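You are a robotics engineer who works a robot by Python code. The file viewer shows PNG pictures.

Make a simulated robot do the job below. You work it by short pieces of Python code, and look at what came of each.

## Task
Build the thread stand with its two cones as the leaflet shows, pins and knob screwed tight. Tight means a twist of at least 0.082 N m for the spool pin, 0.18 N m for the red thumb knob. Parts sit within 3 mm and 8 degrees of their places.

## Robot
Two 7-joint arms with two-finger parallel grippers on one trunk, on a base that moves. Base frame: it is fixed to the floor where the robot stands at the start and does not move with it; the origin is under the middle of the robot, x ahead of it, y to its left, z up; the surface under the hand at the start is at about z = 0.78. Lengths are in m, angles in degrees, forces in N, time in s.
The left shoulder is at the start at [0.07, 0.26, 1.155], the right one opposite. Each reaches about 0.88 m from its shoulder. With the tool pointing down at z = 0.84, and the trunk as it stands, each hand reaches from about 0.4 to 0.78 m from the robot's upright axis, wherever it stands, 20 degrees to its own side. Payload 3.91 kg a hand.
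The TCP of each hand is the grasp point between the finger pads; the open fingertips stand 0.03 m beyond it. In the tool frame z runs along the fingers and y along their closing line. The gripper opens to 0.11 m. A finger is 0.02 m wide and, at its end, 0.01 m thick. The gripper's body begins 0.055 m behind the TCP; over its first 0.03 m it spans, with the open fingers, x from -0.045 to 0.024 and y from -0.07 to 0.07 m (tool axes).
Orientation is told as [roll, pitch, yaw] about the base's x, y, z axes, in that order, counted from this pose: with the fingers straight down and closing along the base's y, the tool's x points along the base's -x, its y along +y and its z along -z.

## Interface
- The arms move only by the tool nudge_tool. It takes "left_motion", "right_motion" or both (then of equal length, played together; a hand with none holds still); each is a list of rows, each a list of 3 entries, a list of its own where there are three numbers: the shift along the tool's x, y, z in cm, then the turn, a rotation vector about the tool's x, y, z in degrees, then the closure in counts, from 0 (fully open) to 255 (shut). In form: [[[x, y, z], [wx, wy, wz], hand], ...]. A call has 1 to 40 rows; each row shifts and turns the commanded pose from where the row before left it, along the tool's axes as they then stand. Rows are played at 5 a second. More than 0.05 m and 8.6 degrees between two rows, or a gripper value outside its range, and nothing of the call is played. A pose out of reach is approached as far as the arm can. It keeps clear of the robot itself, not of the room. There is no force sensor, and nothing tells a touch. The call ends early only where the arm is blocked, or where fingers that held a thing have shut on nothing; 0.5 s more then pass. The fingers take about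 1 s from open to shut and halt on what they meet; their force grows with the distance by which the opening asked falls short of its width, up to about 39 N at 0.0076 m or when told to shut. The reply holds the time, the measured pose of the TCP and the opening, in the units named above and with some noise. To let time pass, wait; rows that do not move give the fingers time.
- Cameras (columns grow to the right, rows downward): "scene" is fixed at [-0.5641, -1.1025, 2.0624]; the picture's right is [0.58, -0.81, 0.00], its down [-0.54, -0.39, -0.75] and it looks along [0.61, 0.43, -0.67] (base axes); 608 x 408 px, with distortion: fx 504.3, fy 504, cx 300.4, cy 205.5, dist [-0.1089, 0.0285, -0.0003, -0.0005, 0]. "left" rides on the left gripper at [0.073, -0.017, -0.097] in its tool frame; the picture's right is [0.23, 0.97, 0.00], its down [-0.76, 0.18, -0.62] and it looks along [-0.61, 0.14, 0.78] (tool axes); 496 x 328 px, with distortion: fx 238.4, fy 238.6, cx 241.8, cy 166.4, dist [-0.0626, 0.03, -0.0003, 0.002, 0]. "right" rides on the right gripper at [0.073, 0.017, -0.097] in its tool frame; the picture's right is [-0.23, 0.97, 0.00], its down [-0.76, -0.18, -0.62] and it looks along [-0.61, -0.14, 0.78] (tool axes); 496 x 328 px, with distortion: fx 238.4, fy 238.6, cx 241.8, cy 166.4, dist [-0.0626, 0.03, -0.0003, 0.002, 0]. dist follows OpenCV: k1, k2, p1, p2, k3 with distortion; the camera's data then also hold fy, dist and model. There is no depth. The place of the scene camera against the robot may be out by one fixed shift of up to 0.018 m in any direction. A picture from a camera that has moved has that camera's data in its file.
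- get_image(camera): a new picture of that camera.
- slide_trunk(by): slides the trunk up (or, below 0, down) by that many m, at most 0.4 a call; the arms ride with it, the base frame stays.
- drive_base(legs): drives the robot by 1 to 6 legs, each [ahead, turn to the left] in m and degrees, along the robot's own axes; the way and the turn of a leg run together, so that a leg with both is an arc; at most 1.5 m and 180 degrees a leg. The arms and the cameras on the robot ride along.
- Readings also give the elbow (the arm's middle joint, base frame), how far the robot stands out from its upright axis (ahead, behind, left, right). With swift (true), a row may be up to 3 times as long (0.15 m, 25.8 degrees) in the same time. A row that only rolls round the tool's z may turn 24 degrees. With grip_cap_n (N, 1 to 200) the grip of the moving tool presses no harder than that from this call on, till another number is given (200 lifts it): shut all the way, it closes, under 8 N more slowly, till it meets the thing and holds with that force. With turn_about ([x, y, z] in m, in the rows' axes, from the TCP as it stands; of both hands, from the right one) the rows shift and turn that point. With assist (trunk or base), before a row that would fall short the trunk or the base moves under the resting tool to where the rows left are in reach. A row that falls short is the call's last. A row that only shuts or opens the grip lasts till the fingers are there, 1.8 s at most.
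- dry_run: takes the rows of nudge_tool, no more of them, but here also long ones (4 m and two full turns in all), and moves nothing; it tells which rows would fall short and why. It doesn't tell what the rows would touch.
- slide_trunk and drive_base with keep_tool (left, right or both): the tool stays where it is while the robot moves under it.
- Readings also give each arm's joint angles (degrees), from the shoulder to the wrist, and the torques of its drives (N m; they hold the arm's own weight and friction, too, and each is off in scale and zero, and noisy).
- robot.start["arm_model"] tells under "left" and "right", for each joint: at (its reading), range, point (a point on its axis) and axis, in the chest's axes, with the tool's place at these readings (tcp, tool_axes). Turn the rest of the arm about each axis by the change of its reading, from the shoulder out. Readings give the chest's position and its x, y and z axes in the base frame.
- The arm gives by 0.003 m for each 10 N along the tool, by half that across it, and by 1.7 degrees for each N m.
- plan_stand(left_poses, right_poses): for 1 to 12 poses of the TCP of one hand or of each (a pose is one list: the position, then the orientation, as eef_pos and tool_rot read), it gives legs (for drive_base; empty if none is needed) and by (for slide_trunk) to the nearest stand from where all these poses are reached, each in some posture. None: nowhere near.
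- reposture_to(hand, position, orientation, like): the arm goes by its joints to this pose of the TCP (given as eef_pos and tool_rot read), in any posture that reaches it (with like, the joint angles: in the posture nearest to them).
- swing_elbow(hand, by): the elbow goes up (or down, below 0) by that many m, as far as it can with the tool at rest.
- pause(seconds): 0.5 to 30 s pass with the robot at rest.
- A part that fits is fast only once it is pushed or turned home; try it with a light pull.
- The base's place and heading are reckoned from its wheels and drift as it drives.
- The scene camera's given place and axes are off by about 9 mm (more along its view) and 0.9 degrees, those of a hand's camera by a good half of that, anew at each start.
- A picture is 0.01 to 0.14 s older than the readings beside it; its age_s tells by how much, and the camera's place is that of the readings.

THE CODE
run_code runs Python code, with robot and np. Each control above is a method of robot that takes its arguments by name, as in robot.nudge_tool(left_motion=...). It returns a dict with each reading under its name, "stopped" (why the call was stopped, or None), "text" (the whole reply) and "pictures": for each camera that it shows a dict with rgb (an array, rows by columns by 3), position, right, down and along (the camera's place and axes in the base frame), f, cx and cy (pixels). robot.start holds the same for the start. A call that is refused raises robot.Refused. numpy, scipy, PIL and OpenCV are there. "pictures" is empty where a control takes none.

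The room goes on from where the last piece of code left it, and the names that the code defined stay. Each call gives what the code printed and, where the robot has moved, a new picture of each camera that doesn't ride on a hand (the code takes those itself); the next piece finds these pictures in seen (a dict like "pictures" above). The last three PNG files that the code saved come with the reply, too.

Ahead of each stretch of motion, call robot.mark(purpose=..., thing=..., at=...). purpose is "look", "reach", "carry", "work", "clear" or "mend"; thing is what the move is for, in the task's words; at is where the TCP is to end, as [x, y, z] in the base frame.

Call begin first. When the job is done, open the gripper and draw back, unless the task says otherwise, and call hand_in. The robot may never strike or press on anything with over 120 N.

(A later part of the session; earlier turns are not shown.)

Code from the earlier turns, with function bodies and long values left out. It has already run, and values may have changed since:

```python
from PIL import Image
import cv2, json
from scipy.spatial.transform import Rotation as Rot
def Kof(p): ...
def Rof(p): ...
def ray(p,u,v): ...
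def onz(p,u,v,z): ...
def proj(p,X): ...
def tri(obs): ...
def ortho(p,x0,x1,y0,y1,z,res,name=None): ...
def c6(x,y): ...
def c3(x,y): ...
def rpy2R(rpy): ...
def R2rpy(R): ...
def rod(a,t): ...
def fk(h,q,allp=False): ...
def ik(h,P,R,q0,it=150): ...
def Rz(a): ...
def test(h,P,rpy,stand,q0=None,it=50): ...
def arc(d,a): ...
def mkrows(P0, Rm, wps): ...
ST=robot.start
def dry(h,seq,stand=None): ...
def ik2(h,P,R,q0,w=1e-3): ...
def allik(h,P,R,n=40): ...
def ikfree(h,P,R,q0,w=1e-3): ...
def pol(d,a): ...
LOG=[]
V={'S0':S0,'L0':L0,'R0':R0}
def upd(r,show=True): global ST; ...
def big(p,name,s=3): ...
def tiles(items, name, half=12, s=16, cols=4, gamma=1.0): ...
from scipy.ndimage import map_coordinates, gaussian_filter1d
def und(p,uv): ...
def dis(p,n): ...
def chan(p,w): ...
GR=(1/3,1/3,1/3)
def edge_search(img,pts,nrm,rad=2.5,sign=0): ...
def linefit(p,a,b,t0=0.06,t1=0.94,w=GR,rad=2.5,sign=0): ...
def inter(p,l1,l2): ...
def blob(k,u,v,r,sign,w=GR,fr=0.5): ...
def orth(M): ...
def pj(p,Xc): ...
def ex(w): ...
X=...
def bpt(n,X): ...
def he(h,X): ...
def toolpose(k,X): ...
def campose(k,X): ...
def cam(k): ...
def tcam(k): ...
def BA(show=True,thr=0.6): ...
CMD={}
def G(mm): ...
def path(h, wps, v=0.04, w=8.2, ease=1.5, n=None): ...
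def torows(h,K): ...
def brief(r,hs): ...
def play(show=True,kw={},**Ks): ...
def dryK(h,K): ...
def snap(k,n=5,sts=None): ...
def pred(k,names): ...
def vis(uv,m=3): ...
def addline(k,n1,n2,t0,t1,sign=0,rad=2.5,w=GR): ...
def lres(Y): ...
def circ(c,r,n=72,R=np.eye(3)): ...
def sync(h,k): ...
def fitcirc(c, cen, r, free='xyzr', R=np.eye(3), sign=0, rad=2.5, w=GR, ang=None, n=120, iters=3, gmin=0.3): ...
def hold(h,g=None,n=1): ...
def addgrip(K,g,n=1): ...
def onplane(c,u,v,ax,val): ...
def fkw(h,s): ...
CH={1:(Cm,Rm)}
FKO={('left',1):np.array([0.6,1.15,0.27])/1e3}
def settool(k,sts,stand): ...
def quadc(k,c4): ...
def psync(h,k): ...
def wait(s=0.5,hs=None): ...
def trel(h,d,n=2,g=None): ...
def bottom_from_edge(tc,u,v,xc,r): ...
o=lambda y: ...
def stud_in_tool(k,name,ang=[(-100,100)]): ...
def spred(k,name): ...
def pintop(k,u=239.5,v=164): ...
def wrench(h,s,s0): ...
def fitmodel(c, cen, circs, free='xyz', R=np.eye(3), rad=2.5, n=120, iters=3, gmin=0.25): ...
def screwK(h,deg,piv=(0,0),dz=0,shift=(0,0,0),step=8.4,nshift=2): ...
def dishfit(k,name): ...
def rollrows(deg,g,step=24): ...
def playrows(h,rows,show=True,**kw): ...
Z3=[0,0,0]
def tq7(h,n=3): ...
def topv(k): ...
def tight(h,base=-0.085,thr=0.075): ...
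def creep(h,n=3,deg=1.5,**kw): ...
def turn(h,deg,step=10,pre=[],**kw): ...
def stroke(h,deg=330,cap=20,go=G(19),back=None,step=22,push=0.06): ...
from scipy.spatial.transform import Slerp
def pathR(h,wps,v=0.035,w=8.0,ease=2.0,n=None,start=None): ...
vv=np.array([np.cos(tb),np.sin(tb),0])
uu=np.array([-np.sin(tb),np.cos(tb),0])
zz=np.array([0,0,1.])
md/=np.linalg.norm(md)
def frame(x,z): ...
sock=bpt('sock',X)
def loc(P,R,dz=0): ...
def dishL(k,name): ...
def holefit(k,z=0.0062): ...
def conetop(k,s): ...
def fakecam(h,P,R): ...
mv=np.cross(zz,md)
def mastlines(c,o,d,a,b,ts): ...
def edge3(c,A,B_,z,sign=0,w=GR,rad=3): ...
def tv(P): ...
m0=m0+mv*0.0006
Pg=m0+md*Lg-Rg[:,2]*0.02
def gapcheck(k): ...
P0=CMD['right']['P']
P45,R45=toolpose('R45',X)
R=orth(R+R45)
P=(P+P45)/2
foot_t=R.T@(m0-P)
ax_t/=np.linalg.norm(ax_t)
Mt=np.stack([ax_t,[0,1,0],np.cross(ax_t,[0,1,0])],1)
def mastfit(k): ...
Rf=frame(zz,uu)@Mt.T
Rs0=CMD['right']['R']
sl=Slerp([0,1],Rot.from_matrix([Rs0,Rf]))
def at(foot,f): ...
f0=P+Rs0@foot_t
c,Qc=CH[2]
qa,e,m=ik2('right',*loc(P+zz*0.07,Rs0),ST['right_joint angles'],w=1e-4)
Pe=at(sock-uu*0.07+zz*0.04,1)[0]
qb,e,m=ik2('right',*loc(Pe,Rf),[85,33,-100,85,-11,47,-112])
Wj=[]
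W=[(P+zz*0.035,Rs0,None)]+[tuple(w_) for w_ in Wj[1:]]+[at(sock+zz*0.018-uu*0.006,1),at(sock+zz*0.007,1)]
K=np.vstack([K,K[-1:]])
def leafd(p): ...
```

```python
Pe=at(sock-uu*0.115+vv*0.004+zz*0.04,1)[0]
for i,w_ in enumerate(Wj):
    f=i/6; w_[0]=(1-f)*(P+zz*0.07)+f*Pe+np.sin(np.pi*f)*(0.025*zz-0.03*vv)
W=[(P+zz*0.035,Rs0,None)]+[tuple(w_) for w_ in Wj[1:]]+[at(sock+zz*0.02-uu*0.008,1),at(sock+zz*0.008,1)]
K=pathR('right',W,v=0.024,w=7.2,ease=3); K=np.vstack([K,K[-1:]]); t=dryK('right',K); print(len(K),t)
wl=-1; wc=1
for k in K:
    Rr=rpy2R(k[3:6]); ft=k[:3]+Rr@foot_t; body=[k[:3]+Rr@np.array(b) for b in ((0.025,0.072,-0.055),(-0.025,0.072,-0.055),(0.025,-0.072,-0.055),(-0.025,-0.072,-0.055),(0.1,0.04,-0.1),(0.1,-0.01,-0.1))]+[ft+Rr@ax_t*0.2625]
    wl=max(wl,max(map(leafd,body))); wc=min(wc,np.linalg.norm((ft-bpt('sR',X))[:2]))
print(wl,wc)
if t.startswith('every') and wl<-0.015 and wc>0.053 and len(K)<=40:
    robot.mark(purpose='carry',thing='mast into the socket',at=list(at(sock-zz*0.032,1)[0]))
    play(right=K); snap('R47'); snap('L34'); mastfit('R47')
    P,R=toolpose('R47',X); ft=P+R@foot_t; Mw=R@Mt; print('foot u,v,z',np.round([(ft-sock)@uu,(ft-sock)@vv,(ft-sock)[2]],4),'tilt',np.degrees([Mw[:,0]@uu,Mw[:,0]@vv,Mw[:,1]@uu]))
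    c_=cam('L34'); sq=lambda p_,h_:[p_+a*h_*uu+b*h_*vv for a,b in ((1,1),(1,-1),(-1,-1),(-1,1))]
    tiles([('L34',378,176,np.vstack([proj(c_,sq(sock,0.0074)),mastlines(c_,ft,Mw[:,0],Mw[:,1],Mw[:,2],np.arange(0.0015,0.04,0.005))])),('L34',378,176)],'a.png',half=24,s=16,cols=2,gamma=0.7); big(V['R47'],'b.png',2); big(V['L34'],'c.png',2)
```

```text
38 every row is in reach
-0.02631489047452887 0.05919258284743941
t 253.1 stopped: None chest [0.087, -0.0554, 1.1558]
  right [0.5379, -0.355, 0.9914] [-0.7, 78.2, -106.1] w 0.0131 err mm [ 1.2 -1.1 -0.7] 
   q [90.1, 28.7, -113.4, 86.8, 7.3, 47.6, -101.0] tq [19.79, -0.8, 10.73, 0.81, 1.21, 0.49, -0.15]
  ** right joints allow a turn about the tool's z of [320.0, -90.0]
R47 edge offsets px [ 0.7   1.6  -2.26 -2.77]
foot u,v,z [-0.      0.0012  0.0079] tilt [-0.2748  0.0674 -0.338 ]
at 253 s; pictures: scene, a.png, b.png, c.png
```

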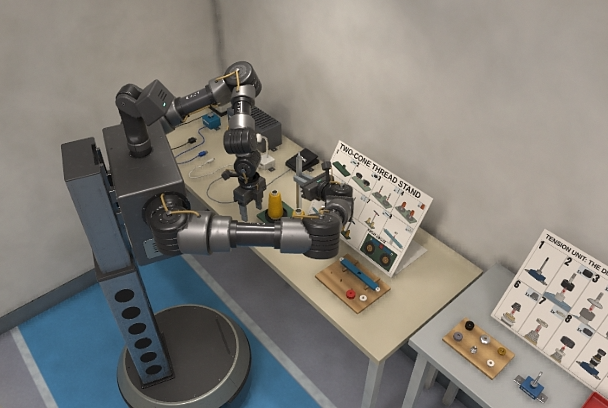

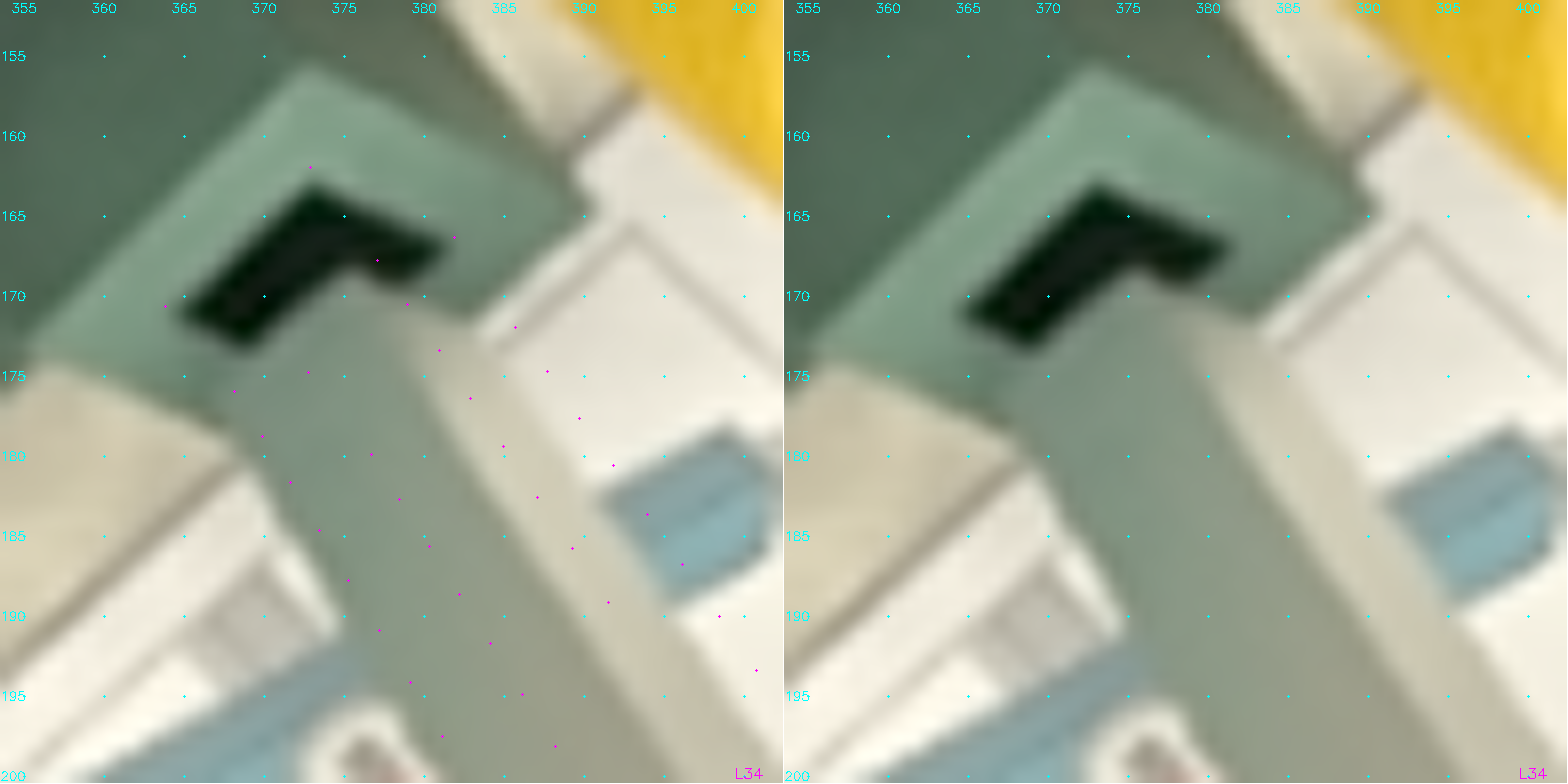

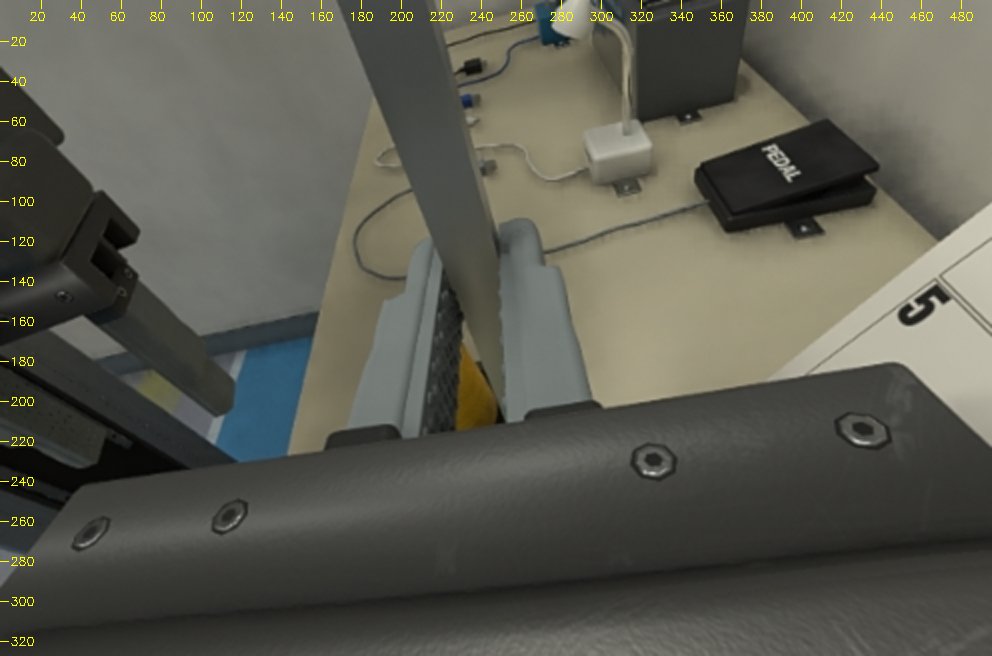

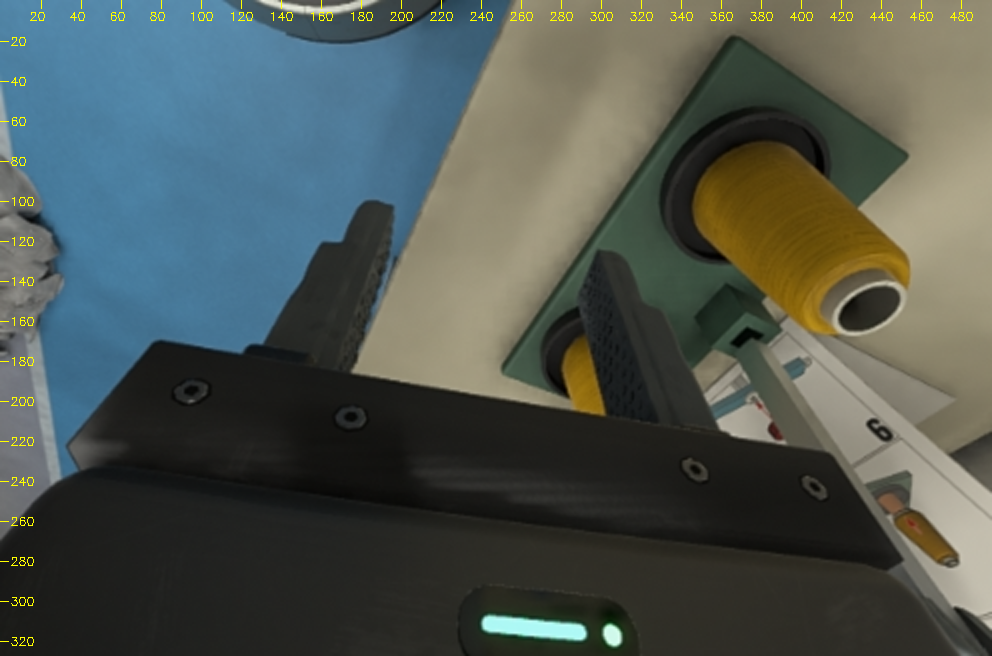

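```python
so=blob('L33',373,168.5,11,-1,w=(0,1,0)); sd=so-proj(cam('L34'),sock)[0]; print(so,sd)
def mast_left(kL,kR,show=True):
    P,R=toolpose(kR,X); ft=P+R@foot_t; Mw=R@Mt; c_=cam('L34'); c_['f32']=V[kL]['f32']; c_['cx']+=sd[0]; c_['cy']+=sd[1]; res=[]
    for a,b in ((1,1),(1,-1),(-1,-1)):
        t0=max(0.008,sock[2]+0.017-ft[2]); A=ft+Mw[:,0]*t0+0.007*(a*uu+b*vv); B_=A+Mw[:,0]*0.05
        uv=proj(c_,[A,B_]); l=linefit(c_,uv[0],uv[1],0,1,w=GR if (a,b)==(1,-1) else (0,0,1),rad=3); l=l/np.hypot(*l[:2]); dd=lambda Q:und(c_,proj(c_,Q))@l[:2]+l[2]
        Q=np.array([A,B_]); res.append(-dd(Q)/(dd(Q+uu*1e-3)-dd(Q))); kv=((dd(Q+vv*1e-3)-dd(Q))/(dd(Q+uu*1e-3)-dd(Q)))[0]
    k_=np.array([(ft-sock)@uu,(ft-sock)@vv,(ft-sock)[2]])*1e3
    print('kin foot',np.round(k_,2),'tilt',np.round(np.degrees([Mw[:,0]@uu,Mw[:,0]@vv,Mw[:,1]@uu]),2),'seen du',np.round(res,2).tolist(),'v weight %.2f'%kv,' => u+%.2fv = %.2f'%(kv,k_[0]+kv*k_[1]+np.median(np.array(res)[:,0])))
mast_left('L34','R47')
snap('S4',10); cs_=cam('S4')
tiles([('S4',298,188,mastlines(cs_,ft,Mw[:,0],Mw[:,1],Mw[:,2],np.arange(0.0015,0.24,0.02)))],'a.png',half=36,s=12,cols=1)
```

```text
[372.7199 168.8133] [-0.1221  0.312 ]
kin foot [-0.04  1.2   7.92] tilt [-0.27  0.07 -0.34] seen du [[-1.87, -2.07], [-1.92, -2.05], [-1.59, -2.14]] v weight 0.48  => u+0.48v = -1.33
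at 253 s; pictures: a.png
```

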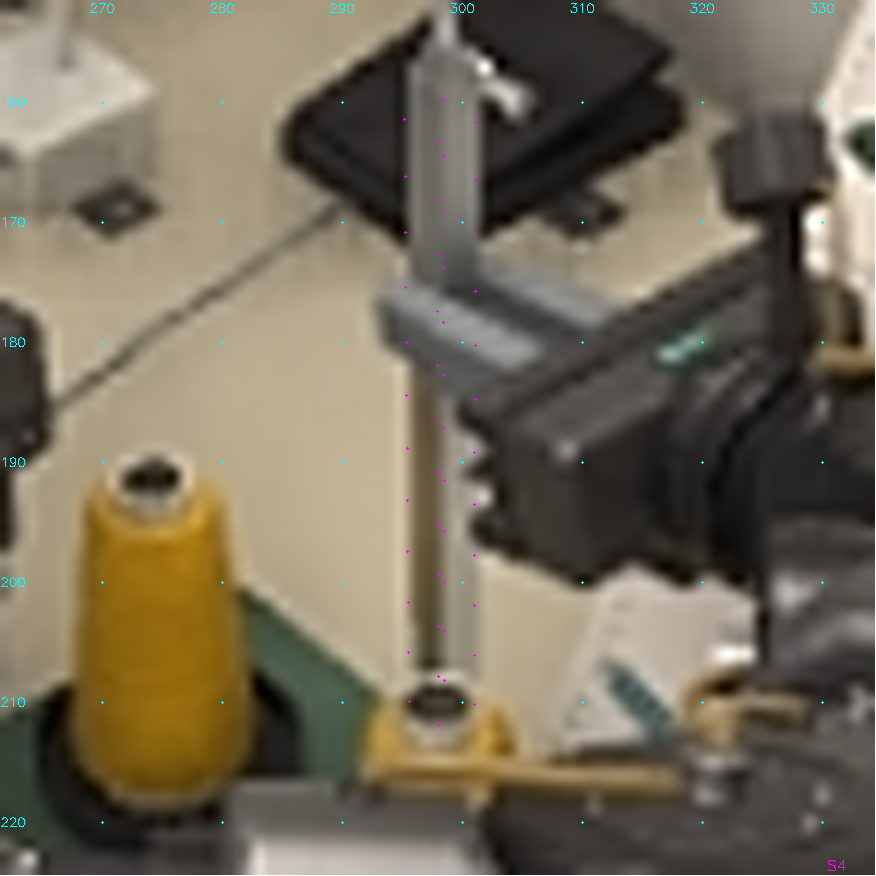

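```python
def mmove(d,n=2,rot=np.zeros(3),g=None,show=True,fr=None):
    c=CMD['right']; f=c['P']+c['R']@foot_t; K=[]
    for a in (fr or np.arange(1,n+1)/n):
        Rr=ex(np.array(rot)*a)@c['R']; K.append(np.r_[f+np.array(d)*a-Rr@foot_t,R2rpy(Rr),c['g'] if g is None else g])
    return play(right=np.array(K),show=show)
def mast_scene(k):
    a=chan(V[k],(0,1,0))[198:205,290:306].mean(0); g=np.gradient(map_coordinates(a,[np.arange(0,15,0.02)],order=3)); return 290+0.02*np.argmin(g[:400])
e4=mast_scene('S4')
mmove(uu*0.0015-vv*0.0006-zz*0.0062,3,rot=-vv*0.25); snap('R48'); snap('L35'); snap('S5',10); mast_left('L35','R48'); print('scene edge',e4,mast_scene('S5'))
tiles([('L34',378,176),('L35',378,176)],'a.png',half=24,s=16,cols=2,gamma=0.7)
```

```text
t 253.9 stopped: None chest [0.0868, -0.0553, 1.1557]
  right [0.5391, -0.3538, 0.9868] [1.1, 77.9, -104.3] w 0.0131 err mm [ 2.4 -2.2  0.8] 
   q [89.8, 28.2, -113.8, 86.5, 7.3, 47.3, -101.7] tq [19.17, -1.28, 10.1, 0.89, 0.99, 0.47, -0.07]
  ** right joints allow a turn about the tool's z of [320.0, -90.0]
kin foot [1.76 2.46 2.81] tilt [ 0.04 -0.22 -0.24] seen du [[-1.76, -1.91], [-1.78, -1.92], [-1.6, -1.92]] v weight 0.46  => u+0.46v = 1.14
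scene edge 295.66 295.56
at 254 s; pictures: scene, a.png
```

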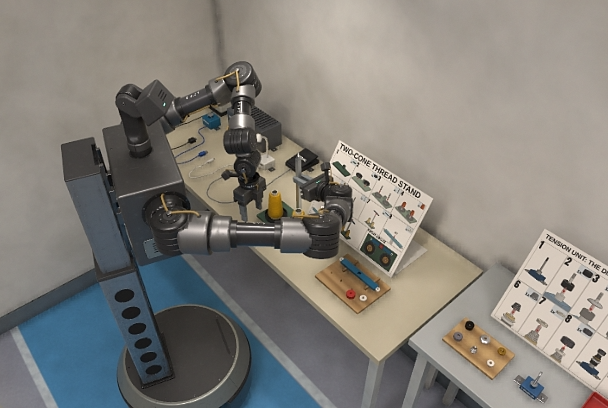

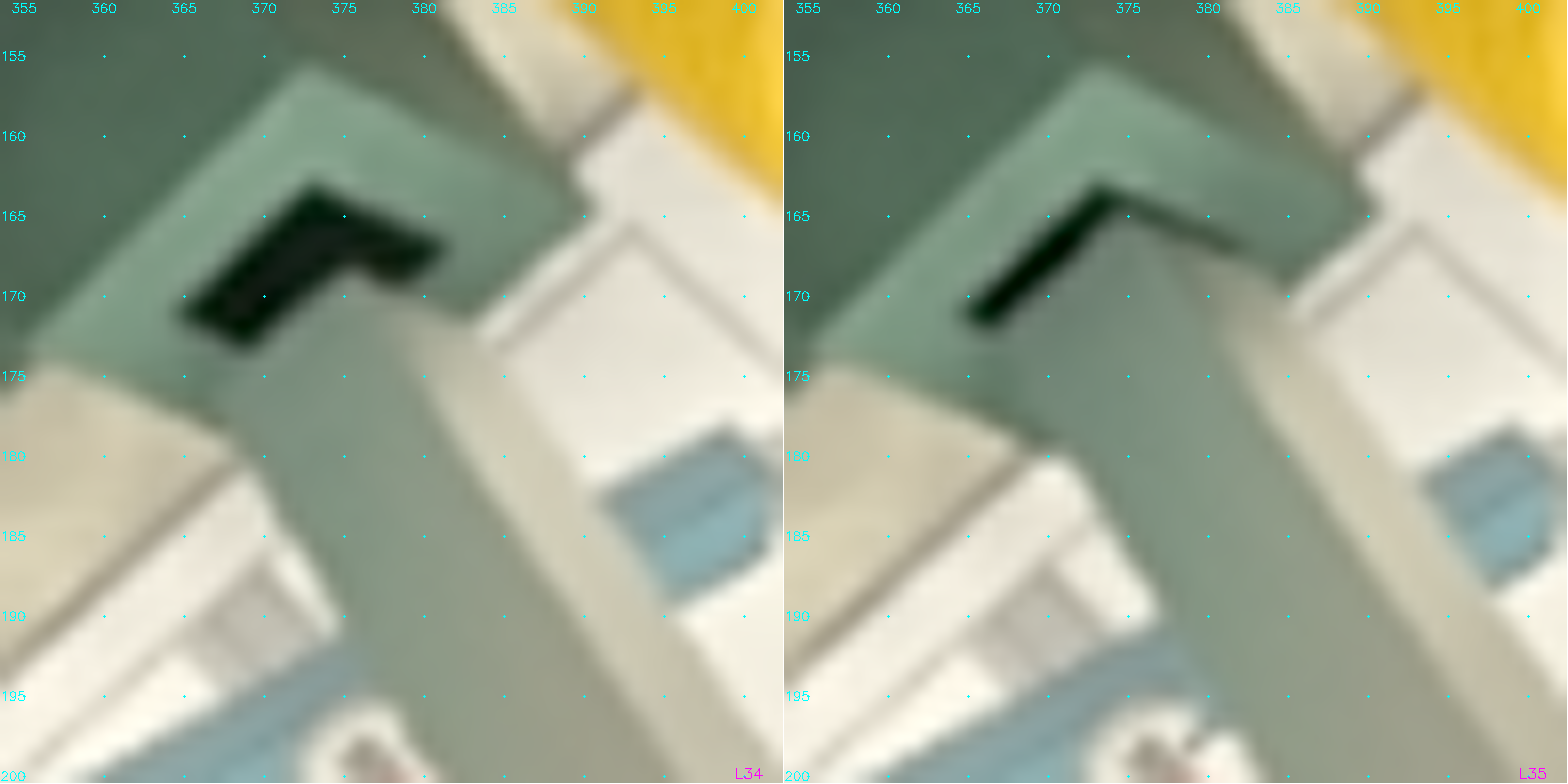

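```python
mmove(-vv*0.0016+zz*0.0002,2); snap('R49'); snap('L36'); snap('S6',10); mast_left('L36','R49'); print('scene edge',e4,mast_scene('S6'))
tiles([('L35',378,176),('L36',378,176)],'a.png',half=24,s=16,cols=2,gamma=0.7)
```

```text
t 255.4 stopped: None chest [0.087, -0.0554, 1.1557]
  right [0.5373, -0.3507, 0.9871] [1.0, 77.9, -104.4] w 0.0131 err mm [2.1 0.5 0.9] 
   q [90.0, 28.4, -113.8, 87.0, 7.2, 47.0, -101.7] tq [20.4, -0.82, 10.22, 0.98, 1.2, 0.58, -0.04]
  ** right joints allow a turn about the tool's z of [320.0, -90.0]
kin foot [2.19 0.98 3.58] tilt [ 0.08 -0.24 -0.28] seen du [[-1.64, -1.72], [-1.62, -1.64], [-1.4, -1.72]] v weight 0.46  => u+0.46v = 1.02
scene edge 295.66 295.5
at 255 s; pictures: scene, a.png
```

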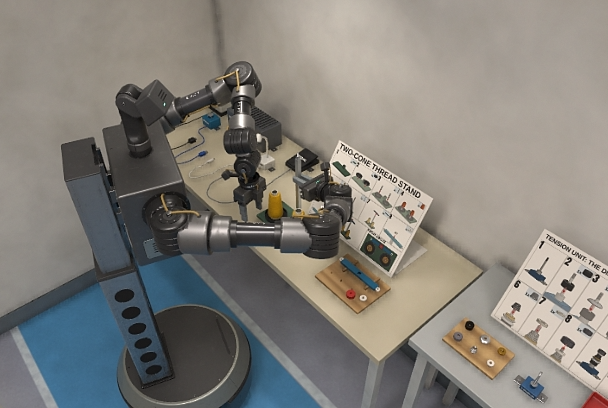

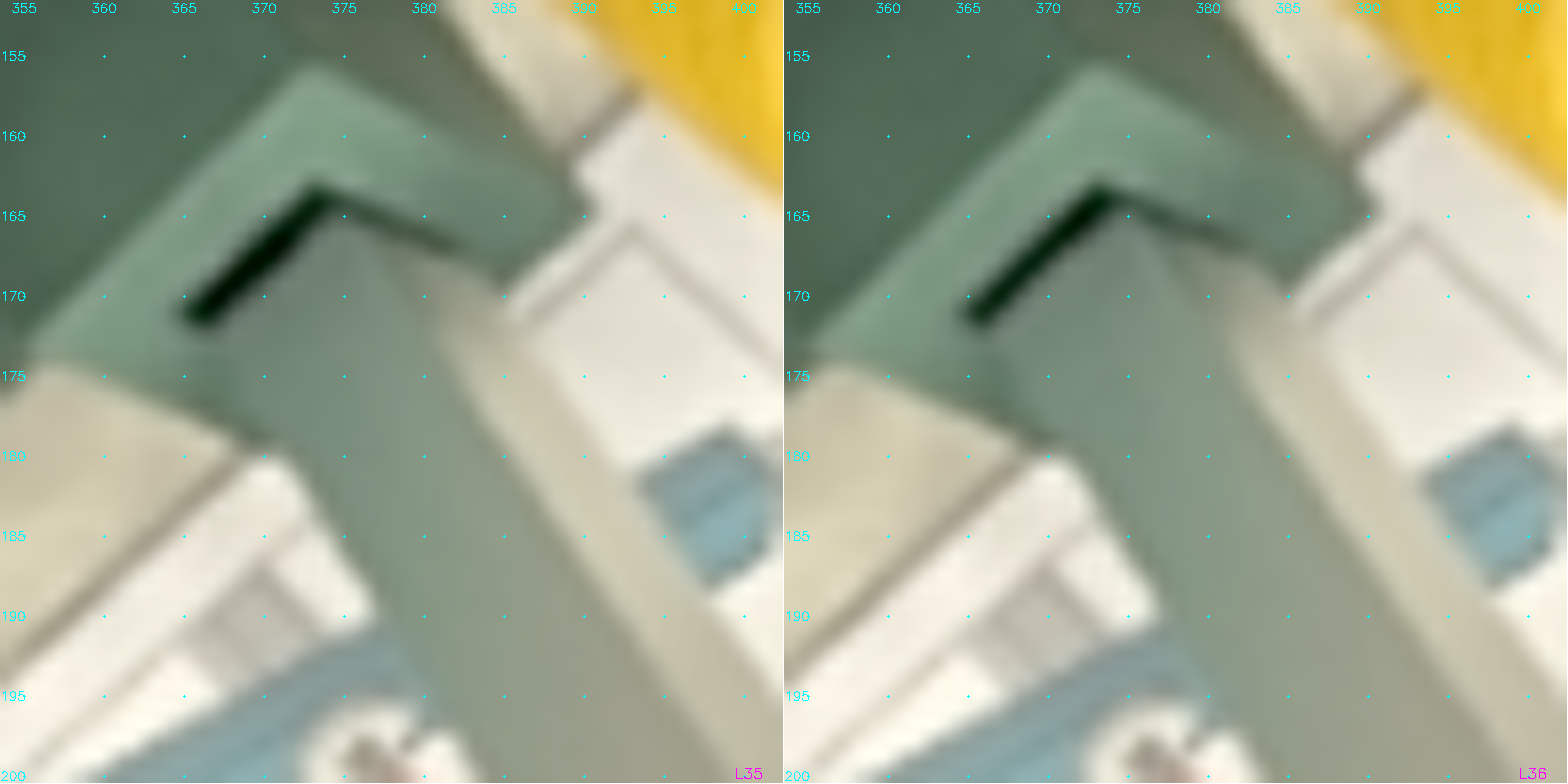

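```python
for s_ in LOG[-3:]:
    p_,r_=fk('right',s_['right_joint angles']); f_=Qc@(p_+r_@foot_t)+c-FKO[('right',2)]-sock; print('fk foot',np.round([f_@uu,f_@vv,f_[2]],4)*1e3)
for k in ('R47','R48','R49'): print(k,np.round((V[k]['Ps']-sock)@np.c_[uu,vv,zz]*1e3,1).tolist())
def ecc(k0,k1,x0,y0,x1,y1):
    a=chan(V[k0],GR).astype(np.float32); b=chan(V[k1],GR).astype(np.float32); M=np.array([[1,0,x0],[0,1,y0]],np.float32)
    cc,M=cv2.findTransformECC(a[y0:y1,x0:x1],b,M,cv2.MOTION_TRANSLATION,(3,100,1e-7),None,1); return np.round(M[:,2]-[x0,y0],2)
for a,b in (('R47','R48'),('R48','R49')): print(a,b,'pedal',ecc(a,b,345,55,445,120),'left hand',ecc(a,b,20,90,120,215),'lamp',ecc(a,b,285,55,335,100),'leaflet 5',ecc(a,b,440,130,485,175))
for a,b in (('S4','S5'),('S5','S6')): print(a,b,'finger',ecc(a,b,291,173,312,186))
for k in ('S4','S5','S6'): print(k,np.round(chan(V[k],GR)[201:206,293:304].mean(0),0))
print(Rof(cam('S4'))[:,0]@np.c_[uu,vv])
```

```text
fk foot [0.9 1.  8.6]
fk foot [2.5 2.1 2.5]
fk foot [2.6 0.8 3.9]
R47 [[-22.0, 1.3, 167.2], [-21.1, 1.4, 166.8], [-20.3, 1.1, 168.0]]
R48 [[-18.1, 1.5, 162.7], [-19.6, 2.3, 162.2], [-17.7, 1.4, 162.1]]
R49 [[-19.1, 0.8, 163.4], [-17.1, -0.3, 162.5], [-17.5, 0.1, 163.5]]
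R47 R48 pedal [ 0.55 -2.18] left hand [-9.1  -4.32] lamp [-0.28 -2.49] leaflet 5 [ 5.44 -2.06]
R48 R49 pedal [0.63 0.21] left hand [1.35 0.72] lamp [0.49 0.15] leaflet 5 [1.95 0.89]
S4 S5 finger [-0.46  0.92]
S5 S6 finger [-0.41 -0.19]
S4 [171. 173. 182. 116.  70.  86. 139. 140. 141. 171. 171.]
S5 [170. 172. 183. 106.  74.  92. 149. 140. 148. 171. 170.]
S6 [171. 174. 173.  74.  76. 103. 143. 134. 159. 175. 171.]
[-0.6513  0.7588]
at 255 s; pictures: none, as the robot has not moved
```

```python
c_=CMD['right']; d0=-vv*0.001-uu*0.0002
K=np.array([np.r_[c_['P']+d0-zz*z_,c_['o'],255] for z_ in (0.0005,0.002,0.004,0.006,0.008)])
play(right=K); snap('R50'); snap('L37'); mast_left('L37','R50'); mastfit('R50')
tiles([('L36',378,176),('L37',378,176)],'a.png',half=24,s=16,cols=2,gamma=0.7)
```

```text
t 256.8 stopped: None chest [0.0877, -0.0547, 1.1554]
  right [0.5363, -0.3515, 0.9799] [0.9, 77.9, -104.6] w 0.0131 err mm [ 2.2 -0.4  1.7] 
   q [89.2, 28.3, -114.2, 86.8, 7.4, 46.9, -102.5] tq [20.85, -0.68, 10.46, 1.55, 1.18, 0.65, -0.08]
  ** right joints allow a turn about the tool's z of [320.0, -90.0]
kin foot [ 1.94 -0.54 -4.81] tilt [ 0.08 -0.23 -0.32] seen du [[-1.72, -1.88], [-1.69, -2.05], [-1.58, -1.73]] v weight 0.47  => u+0.47v = 0.00
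R50 edge offsets px [ 0.61  1.45 -2.33 -2.84]
at 257 s; pictures: scene, a.png
```

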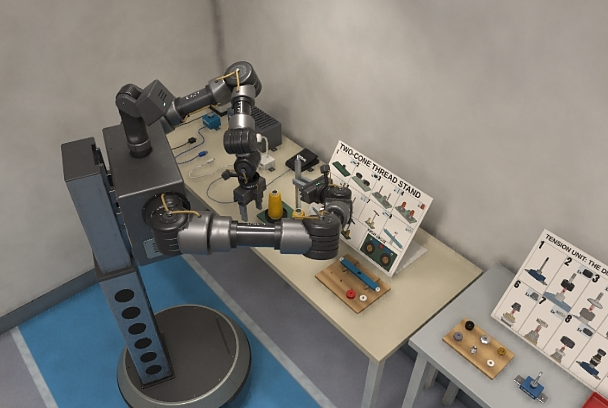

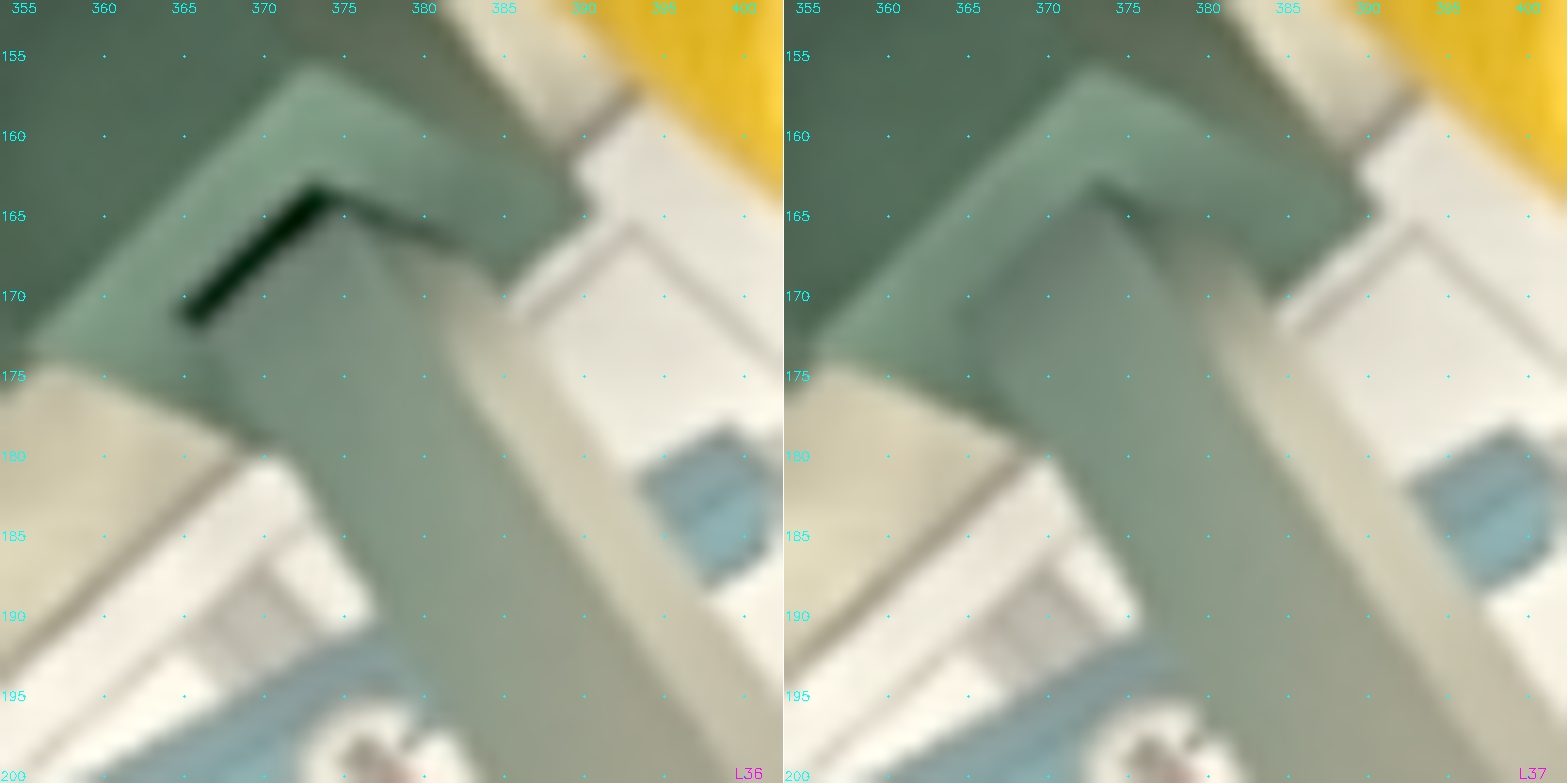

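```python
free=ST
def mstep(dz,n,k):
    mmove(-zz*dz,n,show=False); snap(k,2); P,R=toolpose(k,X); ft=P+R@foot_t-sock; Mw=R@Mt; cf=(CMD['right']['P']+CMD['right']['R']@foot_t-sock)[2]
    F=wrench('right',ST,free); print(k,'cmd z %.1f'%(cf*1e3),'foot',np.round([ft@uu,ft@vv,ft[2]],4)*1e3,'tilt',np.round(np.degrees([Mw[:,0]@uu,Mw[:,0]@vv]),2),'F u,v,z',np.round([F@uu,F@vv,F[2]],1),ST['right_joint torques']); return F[2]
robot.mark(purpose='work',thing='press the mast home in its socket',at=list(at(sock-zz*0.032,1)[0]))
f=mstep(0.018,5,'R51')
if f>-4: f=mstep(0.005,2,'R52')
if f>-4: f=mstep(0.005,2,'R53')
```

```text
R51 cmd z -24.0 foot [  1.7  -0.7 -22.9] tilt [ 0.05 -0.26] F u,v,z [ 1.7  1.2 -0.8] [20.42, -1.47, 10.56, 1.42, 1.27, 0.6, -0.1]
R52 cmd z -29.0 foot [  1.5   0.1 -28.5] tilt [ 0.02 -0.27] F u,v,z [ 1.1  0.9 -1.3] [20.27, -1.18, 10.07, 1.43, 1.32, 0.49, -0.17]
R53 cmd z -34.0 foot [  1.2  -0.2 -29.7] tilt [-0.04 -0.46] F u,v,z [ 1.4  1.4 -8.4] [16.82, -1.13, 7.27, 0.87, 0.19, 0.16, -0.15]
at 260 s; pictures: scene
```

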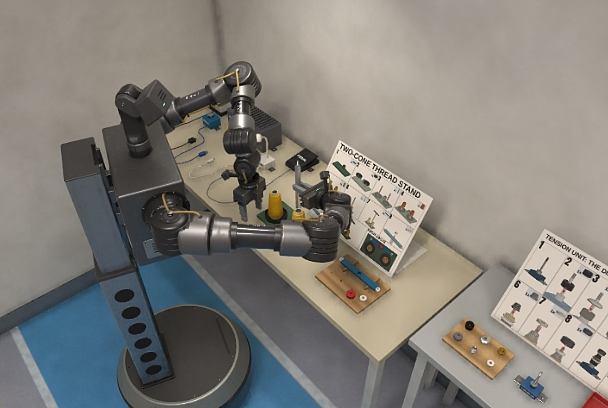

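```python
c3=cam('L3'); 
for dpt in (0.02,0.025,0.03,0.035): print(dpt,proj(c3,sock+0.0074*(uu+vv)-zz*dpt)[0])
f=mstep(0.004,2,'R54')
if f>-18: f=mstep(0.004,2,'R55')
mastfit(list(V)[-1]); snap('L38'); big(V['L38'],'a.png',2)
```

```text
0.02 [146.2777  51.1047]
0.025 [147.5832  50.1033]
0.03 [148.8545  49.1288]
0.035 [150.0931  48.1801]
R54 cmd z -38.0 foot [  1.5   0.  -29.8] tilt [-0.18 -0.61] F u,v,z [  3.1   1.1 -13.3] [14.64, -2.11, 4.87, 1.12, -0.62, 0.09, -0.22]
R55 cmd z -42.0 foot [  2.6   1.8 -30.4] tilt [-0.56 -0.94] F u,v,z [  1.7   2.1 -23.6] [10.51, -1.19, -0.2, -0.15, -2.35, -0.7, -0.13]
R55 edge offsets px [ 0.37 -0.22 -2.52  0.24]
at 261 s; pictures: scene, a.png
```

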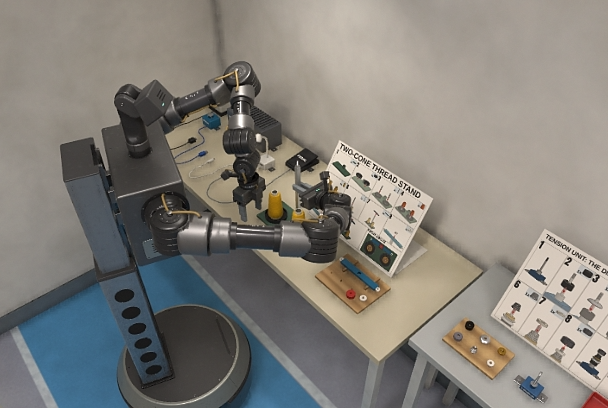

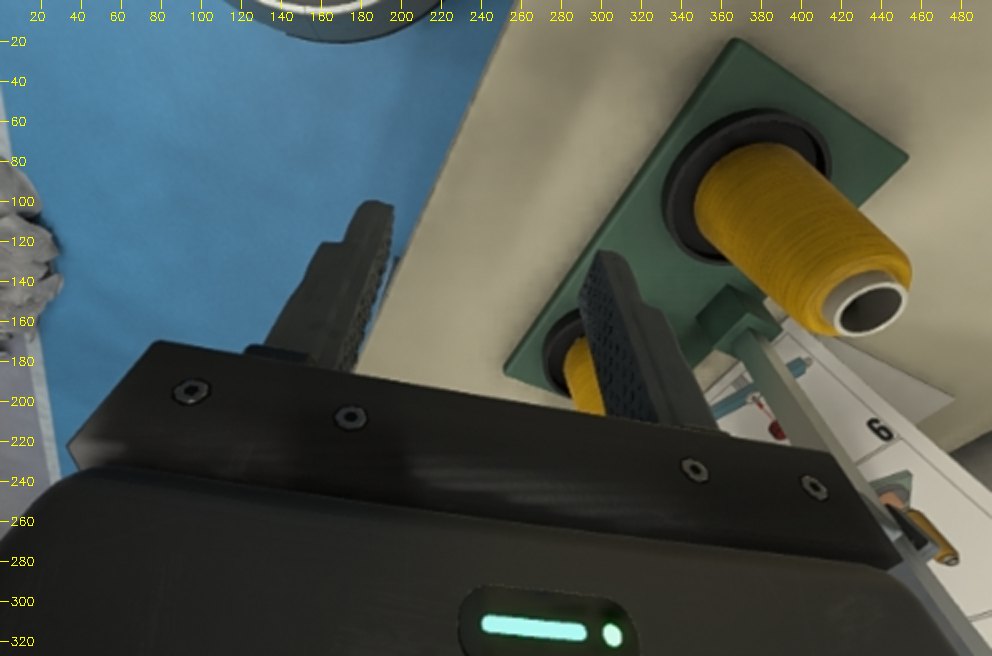

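```python
print('base shift px',ecc('L37','L38',345,10,460,100),'table edge',ecc('L37','L38',140,0,200,28),'leaflet',ecc('L37','L38',425,195,480,225))
f=mstep(-0.0145,5,'R56'); snap('L39'); print('base shift px',ecc('L37','L39',345,10,460,100)); mastfit('R56')
```

```text
base shift px [0.43 0.74] table edge [0.11 0.04] leaflet [ 0.07 -0.26]
R56 cmd z -27.5 foot [  2.4   0.2 -27.5] tilt [-0.11 -0.29] F u,v,z [ 1.1  1.5 -0.4] [21.27, -1.38, 10.31, 1.08, 1.06, 0.77, 0.08]
base shift px [-0.75  0.29]
R56 edge offsets px [ 0.44  0.25 -2.76  1.06]
at 262 s; pictures: scene
```

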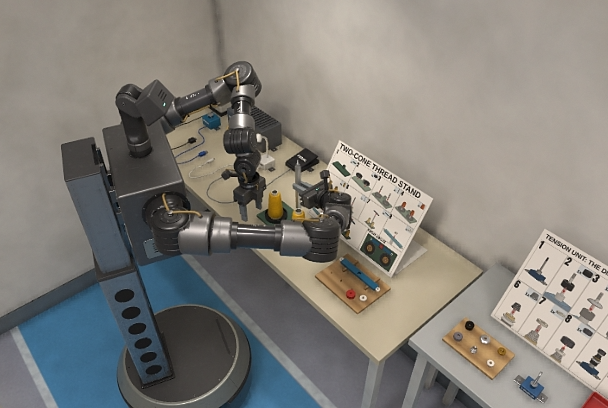

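```python
it=[]
for k in ['L3','L4','R14','R21','R25','R28','R29','R40','R13','R20','L19','L17','L26','L28','L32']:
    c_=cam(k); uv=proj(c_,sock)[0]; d_=c_['position']-sock
    if vis(uv,15) and uv[1]<200:
        print(k,uv,'cam u,v,z',np.round([d_@uu,d_@vv,d_[2]],3))
        if max(abs(d_@uu),abs(d_@vv))/d_[2]<0.46: it.append((k,*uv))
def tiles2(items,name,half,s,cols):
    T=[]
    for k,u,v in items:
        x0=int(round(u))-half;y0=int(round(v))-half; a=V[k]['f32'][y0:y0+2*half+1,x0:x0+2*half+1]; a=np.clip(a/35,0,1)**0.7*255
        b=np.clip(cv2.resize(a,None,fx=s,fy=s,interpolation=cv2.INTER_CUBIC),0,255).astype(np.uint8)
        for dpt,col in ((0,(0,0,255)),(0.030,(255,0,0)),(0.036,(255,255,0))):
            for m_ in proj(cam(k),sq(sock-zz*dpt,0.0074)): cv2.circle(b,(int((m_[0]-x0+.5)*s),int((m_[1]-y0+.5)*s)),2,col,-1)
        cv2.putText(b,k,(5,15),0,0.5,(255,0,255),1); T.append(b)
    while len(T)%cols: T.append(0*T[0])
    Image.fromarray(np.vstack([np.hstack(T[i:i+cols]) for i in range(0,len(T),cols)])).save(name)
tiles2(it,'a.png',18,14,3)
```

```text
L3 [147.1195  50.1886] cam u,v,z [-0.088 -0.092  0.289]
L4 [271.7889  70.4099] cam u,v,z [0.032 0.049 0.18 ]
R28 [108.9325  46.1547] cam u,v,z [-0.001 -0.079  0.142]
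R29 [143.6611 164.7959] cam u,v,z [ 0.054 -0.122  0.143]
R13 [369.2015  97.2129] cam u,v,z [0.101 0.005 0.148]
R20 [374.1559  91.8189] cam u,v,z [0.098 0.006 0.143]
L19 [392.6592 100.4736] cam u,v,z [-0.001 -0.098  0.124]
L17 [349.637   57.5882] cam u,v,z [-0.004 -0.099  0.202]
L26 [345.108   57.9207] cam u,v,z [-0.002 -0.099  0.21 ]
L28 [360.9383  71.8512] cam u,v,z [-0.002 -0.096  0.169]
L32 [337.1615 115.7875] cam u,v,z [ 0.093 -0.219  0.36 ]
at 262 s; pictures: a.png
```

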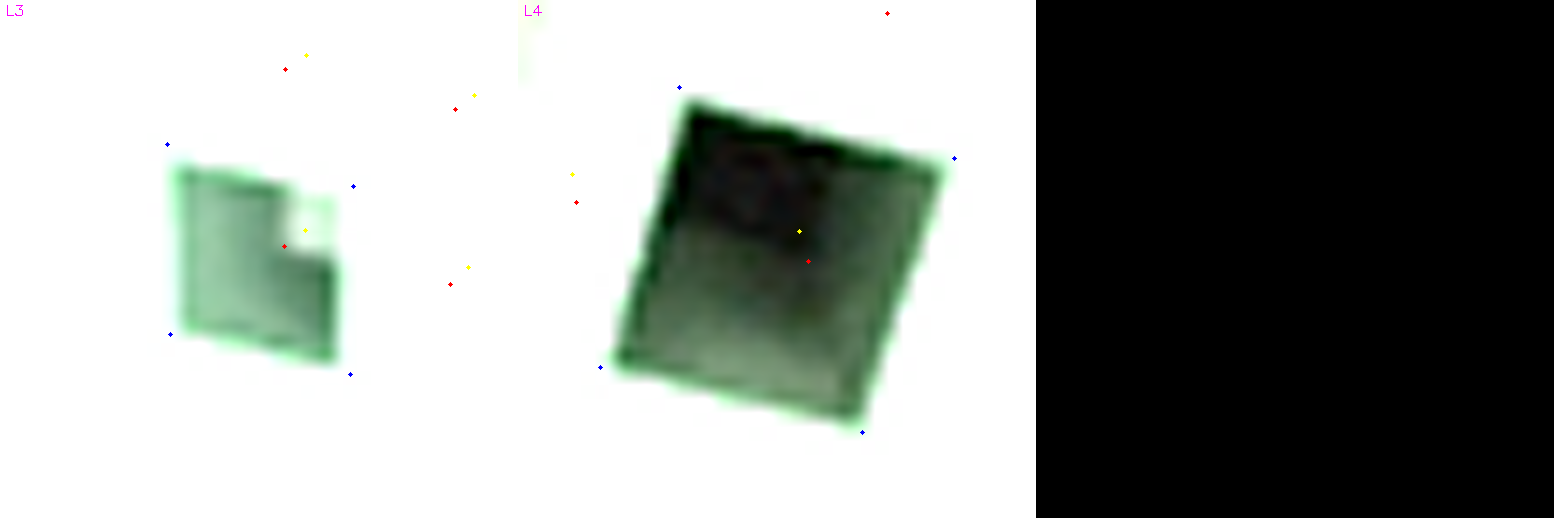

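```python
print('base',ecc('L37','L39',345,10,460,100),'table edge/floor',ecc('L37','L39',140,0,200,28),'leaflet',ecc('L37','L39',425,195,480,225))
mmove(zz*0.0325,fr=[0.12,0.37,0.65,0.88,1.0],show=False); snap('R57'); snap('L40')
sd0=sd.copy(); sd=sd0+ecc('L37','L40',345,138,385,162); print(sd-sd0)
mast_left('L40','R57'); tiles([('L36',378,176),('L40',378,176)],'a.png',half=24,s=16,cols=2,gamma=0.7)
```

```text
base [-0.75  0.29] table edge/floor [0.   0.07] leaflet [-0.75 -0.2 ]
[-0.12  0.02]
kin foot [ 1.56 -0.94  5.16] tilt [ 0.09 -0.07 -0.37] seen du [[-3.09, -2.75], [-4.28, 2.94], [-2.82, -2.42]] v weight 0.46  => u+0.46v = -1.96
at 264 s; pictures: scene, a.png
```

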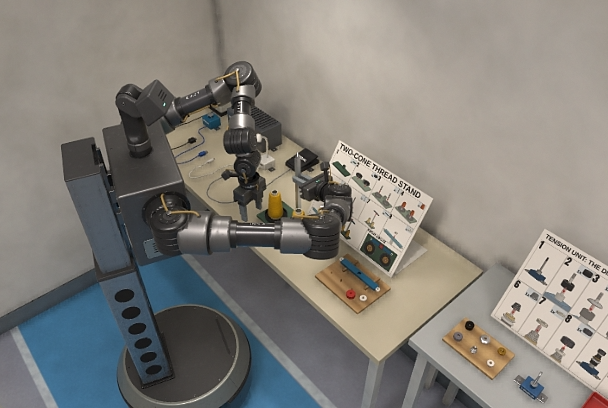

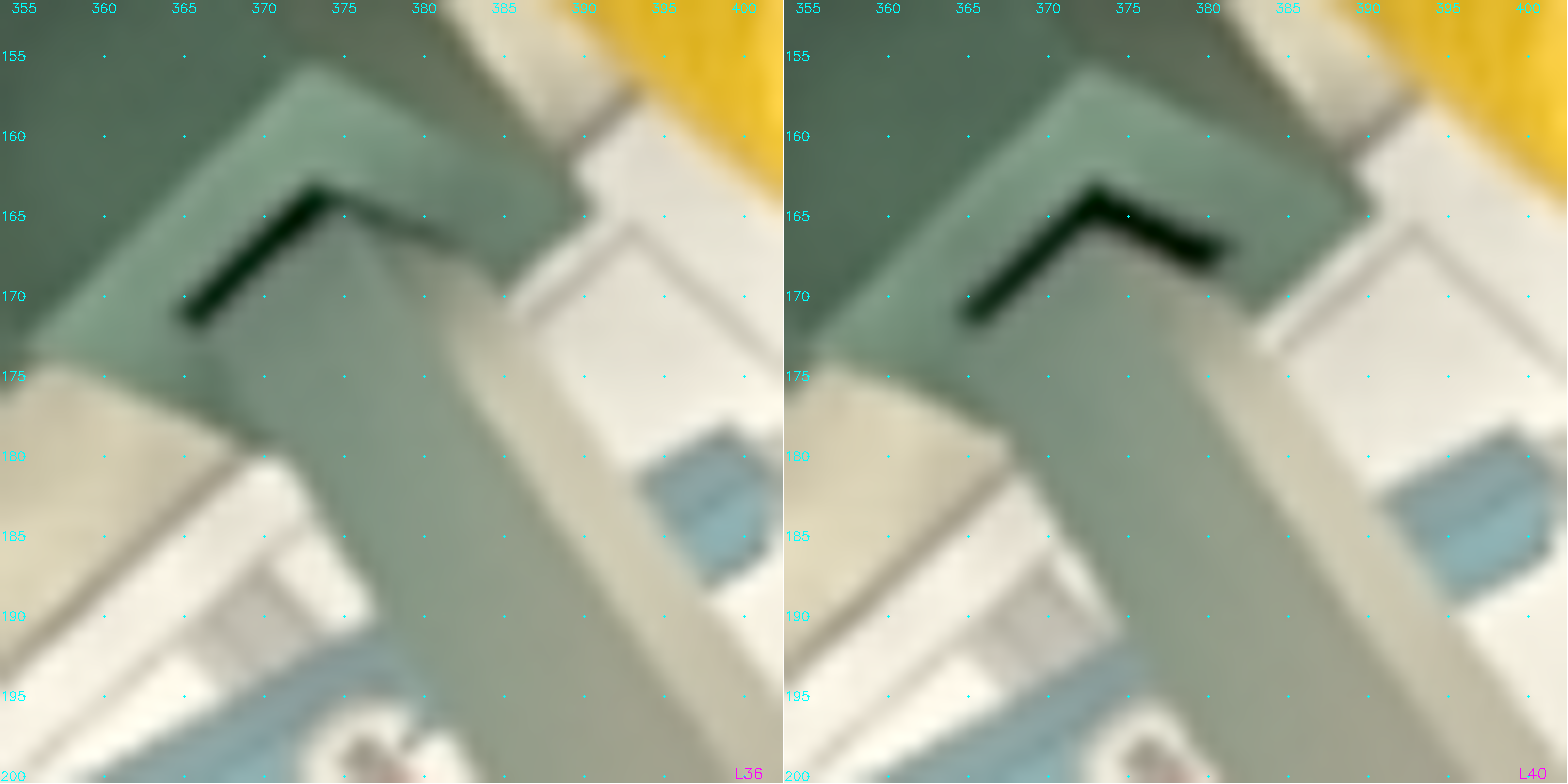

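```python
import inspect
for w_ in Wj: print(np.round(w_[0],4),np.round(R2rpy(w_[1]),1))
```

```text
[ 0.4484 -0.6959  0.8946] [ -0.  -12.   74.7]
[ 0.4443 -0.6536  0.9287] [-14.2 -18.3 105.9]
[ 0.444  -0.6124  0.9594] [-32.1 -13.  136.4]
[ 0.4505 -0.5731  0.9843] [-45.7   3.5 160.4]
[ 0.4647 -0.5358  1.0026] [-52.3  27.1 178.3]
[ 0.4857 -0.5004  1.015 ] [ -49.8   54.2 -164.1]
[ 0.5105 -0.466   1.0241] [   0.    77.9 -105.1]
at 264 s; pictures: none, as the robot has not moved
```

```python
robot.mark(purpose="carry",thing="mast",at=[0.536,-0.352,0.954])
mmove(uu*0.0011+vv*0.0006,2)
snap('R58'); snap('L41'); mast_left('L41','R58')
tiles([('L41',373,165)],'t.png',half=30,s=12,cols=1)
```

```text
t 264.8 stopped: None chest [0.0879, -0.0552, 1.1544]
  right [0.5363, -0.35, 0.9887] [0.2, 77.9, -105.4] w 0.0131 err mm [ 1.3  0.2 -0.5] 
   q [89.9, 28.6, -113.2, 87.5, 6.3, 46.7, -101.9] tq [19.84, -1.32, 10.49, 0.99, 1.26, 0.4, -0.11]
  ** right joints allow a turn about the tool's z of [310.0, -90.0]
kin foot [ 3.22 -1.21  4.64] tilt [ 0.1  -0.04 -0.32] seen du [[-11.65, 37.48], [1.78, 2.16], [-3.12, -2.86]] v weight 0.46  => u+0.46v = -0.45
at 265 s; pictures: scene, t.png
```

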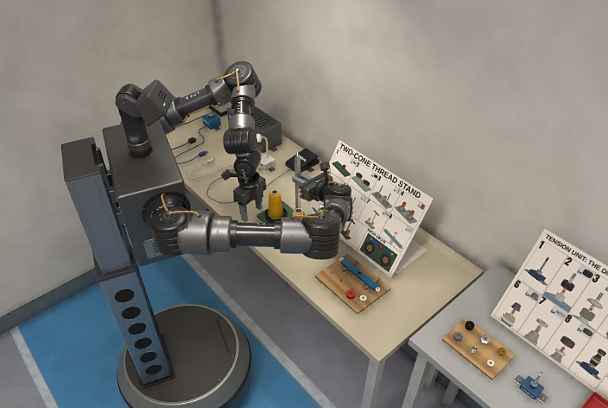

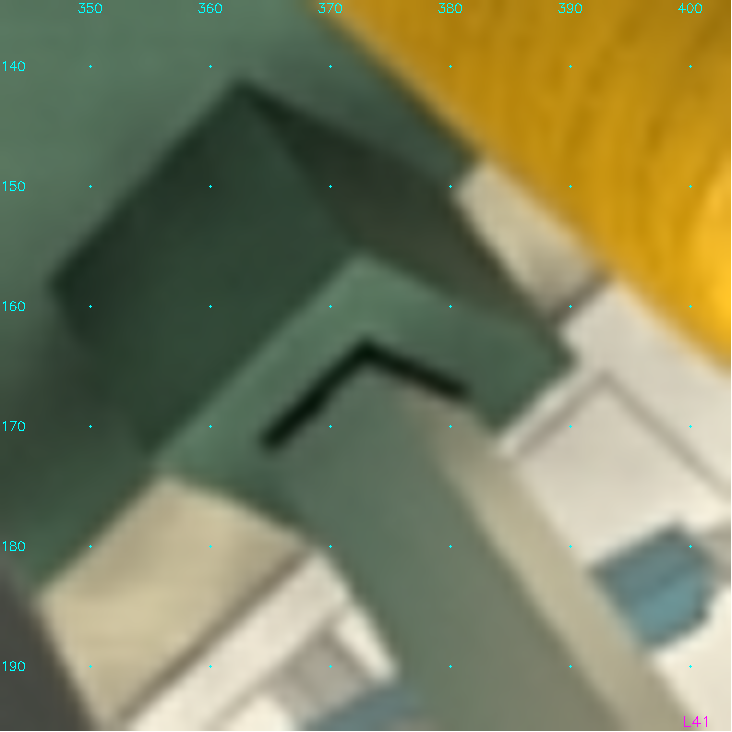

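```python
print((CMD['right']['P']+CMD['right']['R']@foot_t-sock)[2])
F=mstep(0.011,3,'R59')
snap('L42'); tiles([('L41',373,165),('L42',373,165)],'t.png',half=25,s=10,cols=2)
```

```text
0.004999999999999893
R59 cmd z -6.0 foot [ 2.6 -0.4 -6.1] tilt [ 0.06 -0.08] F u,v,z [ 1.9  2.  -1.5] [20.32, -1.52, 10.25, 1.11, 1.22, 0.46, -0.13]
at 266 s; pictures: scene, t.png
```

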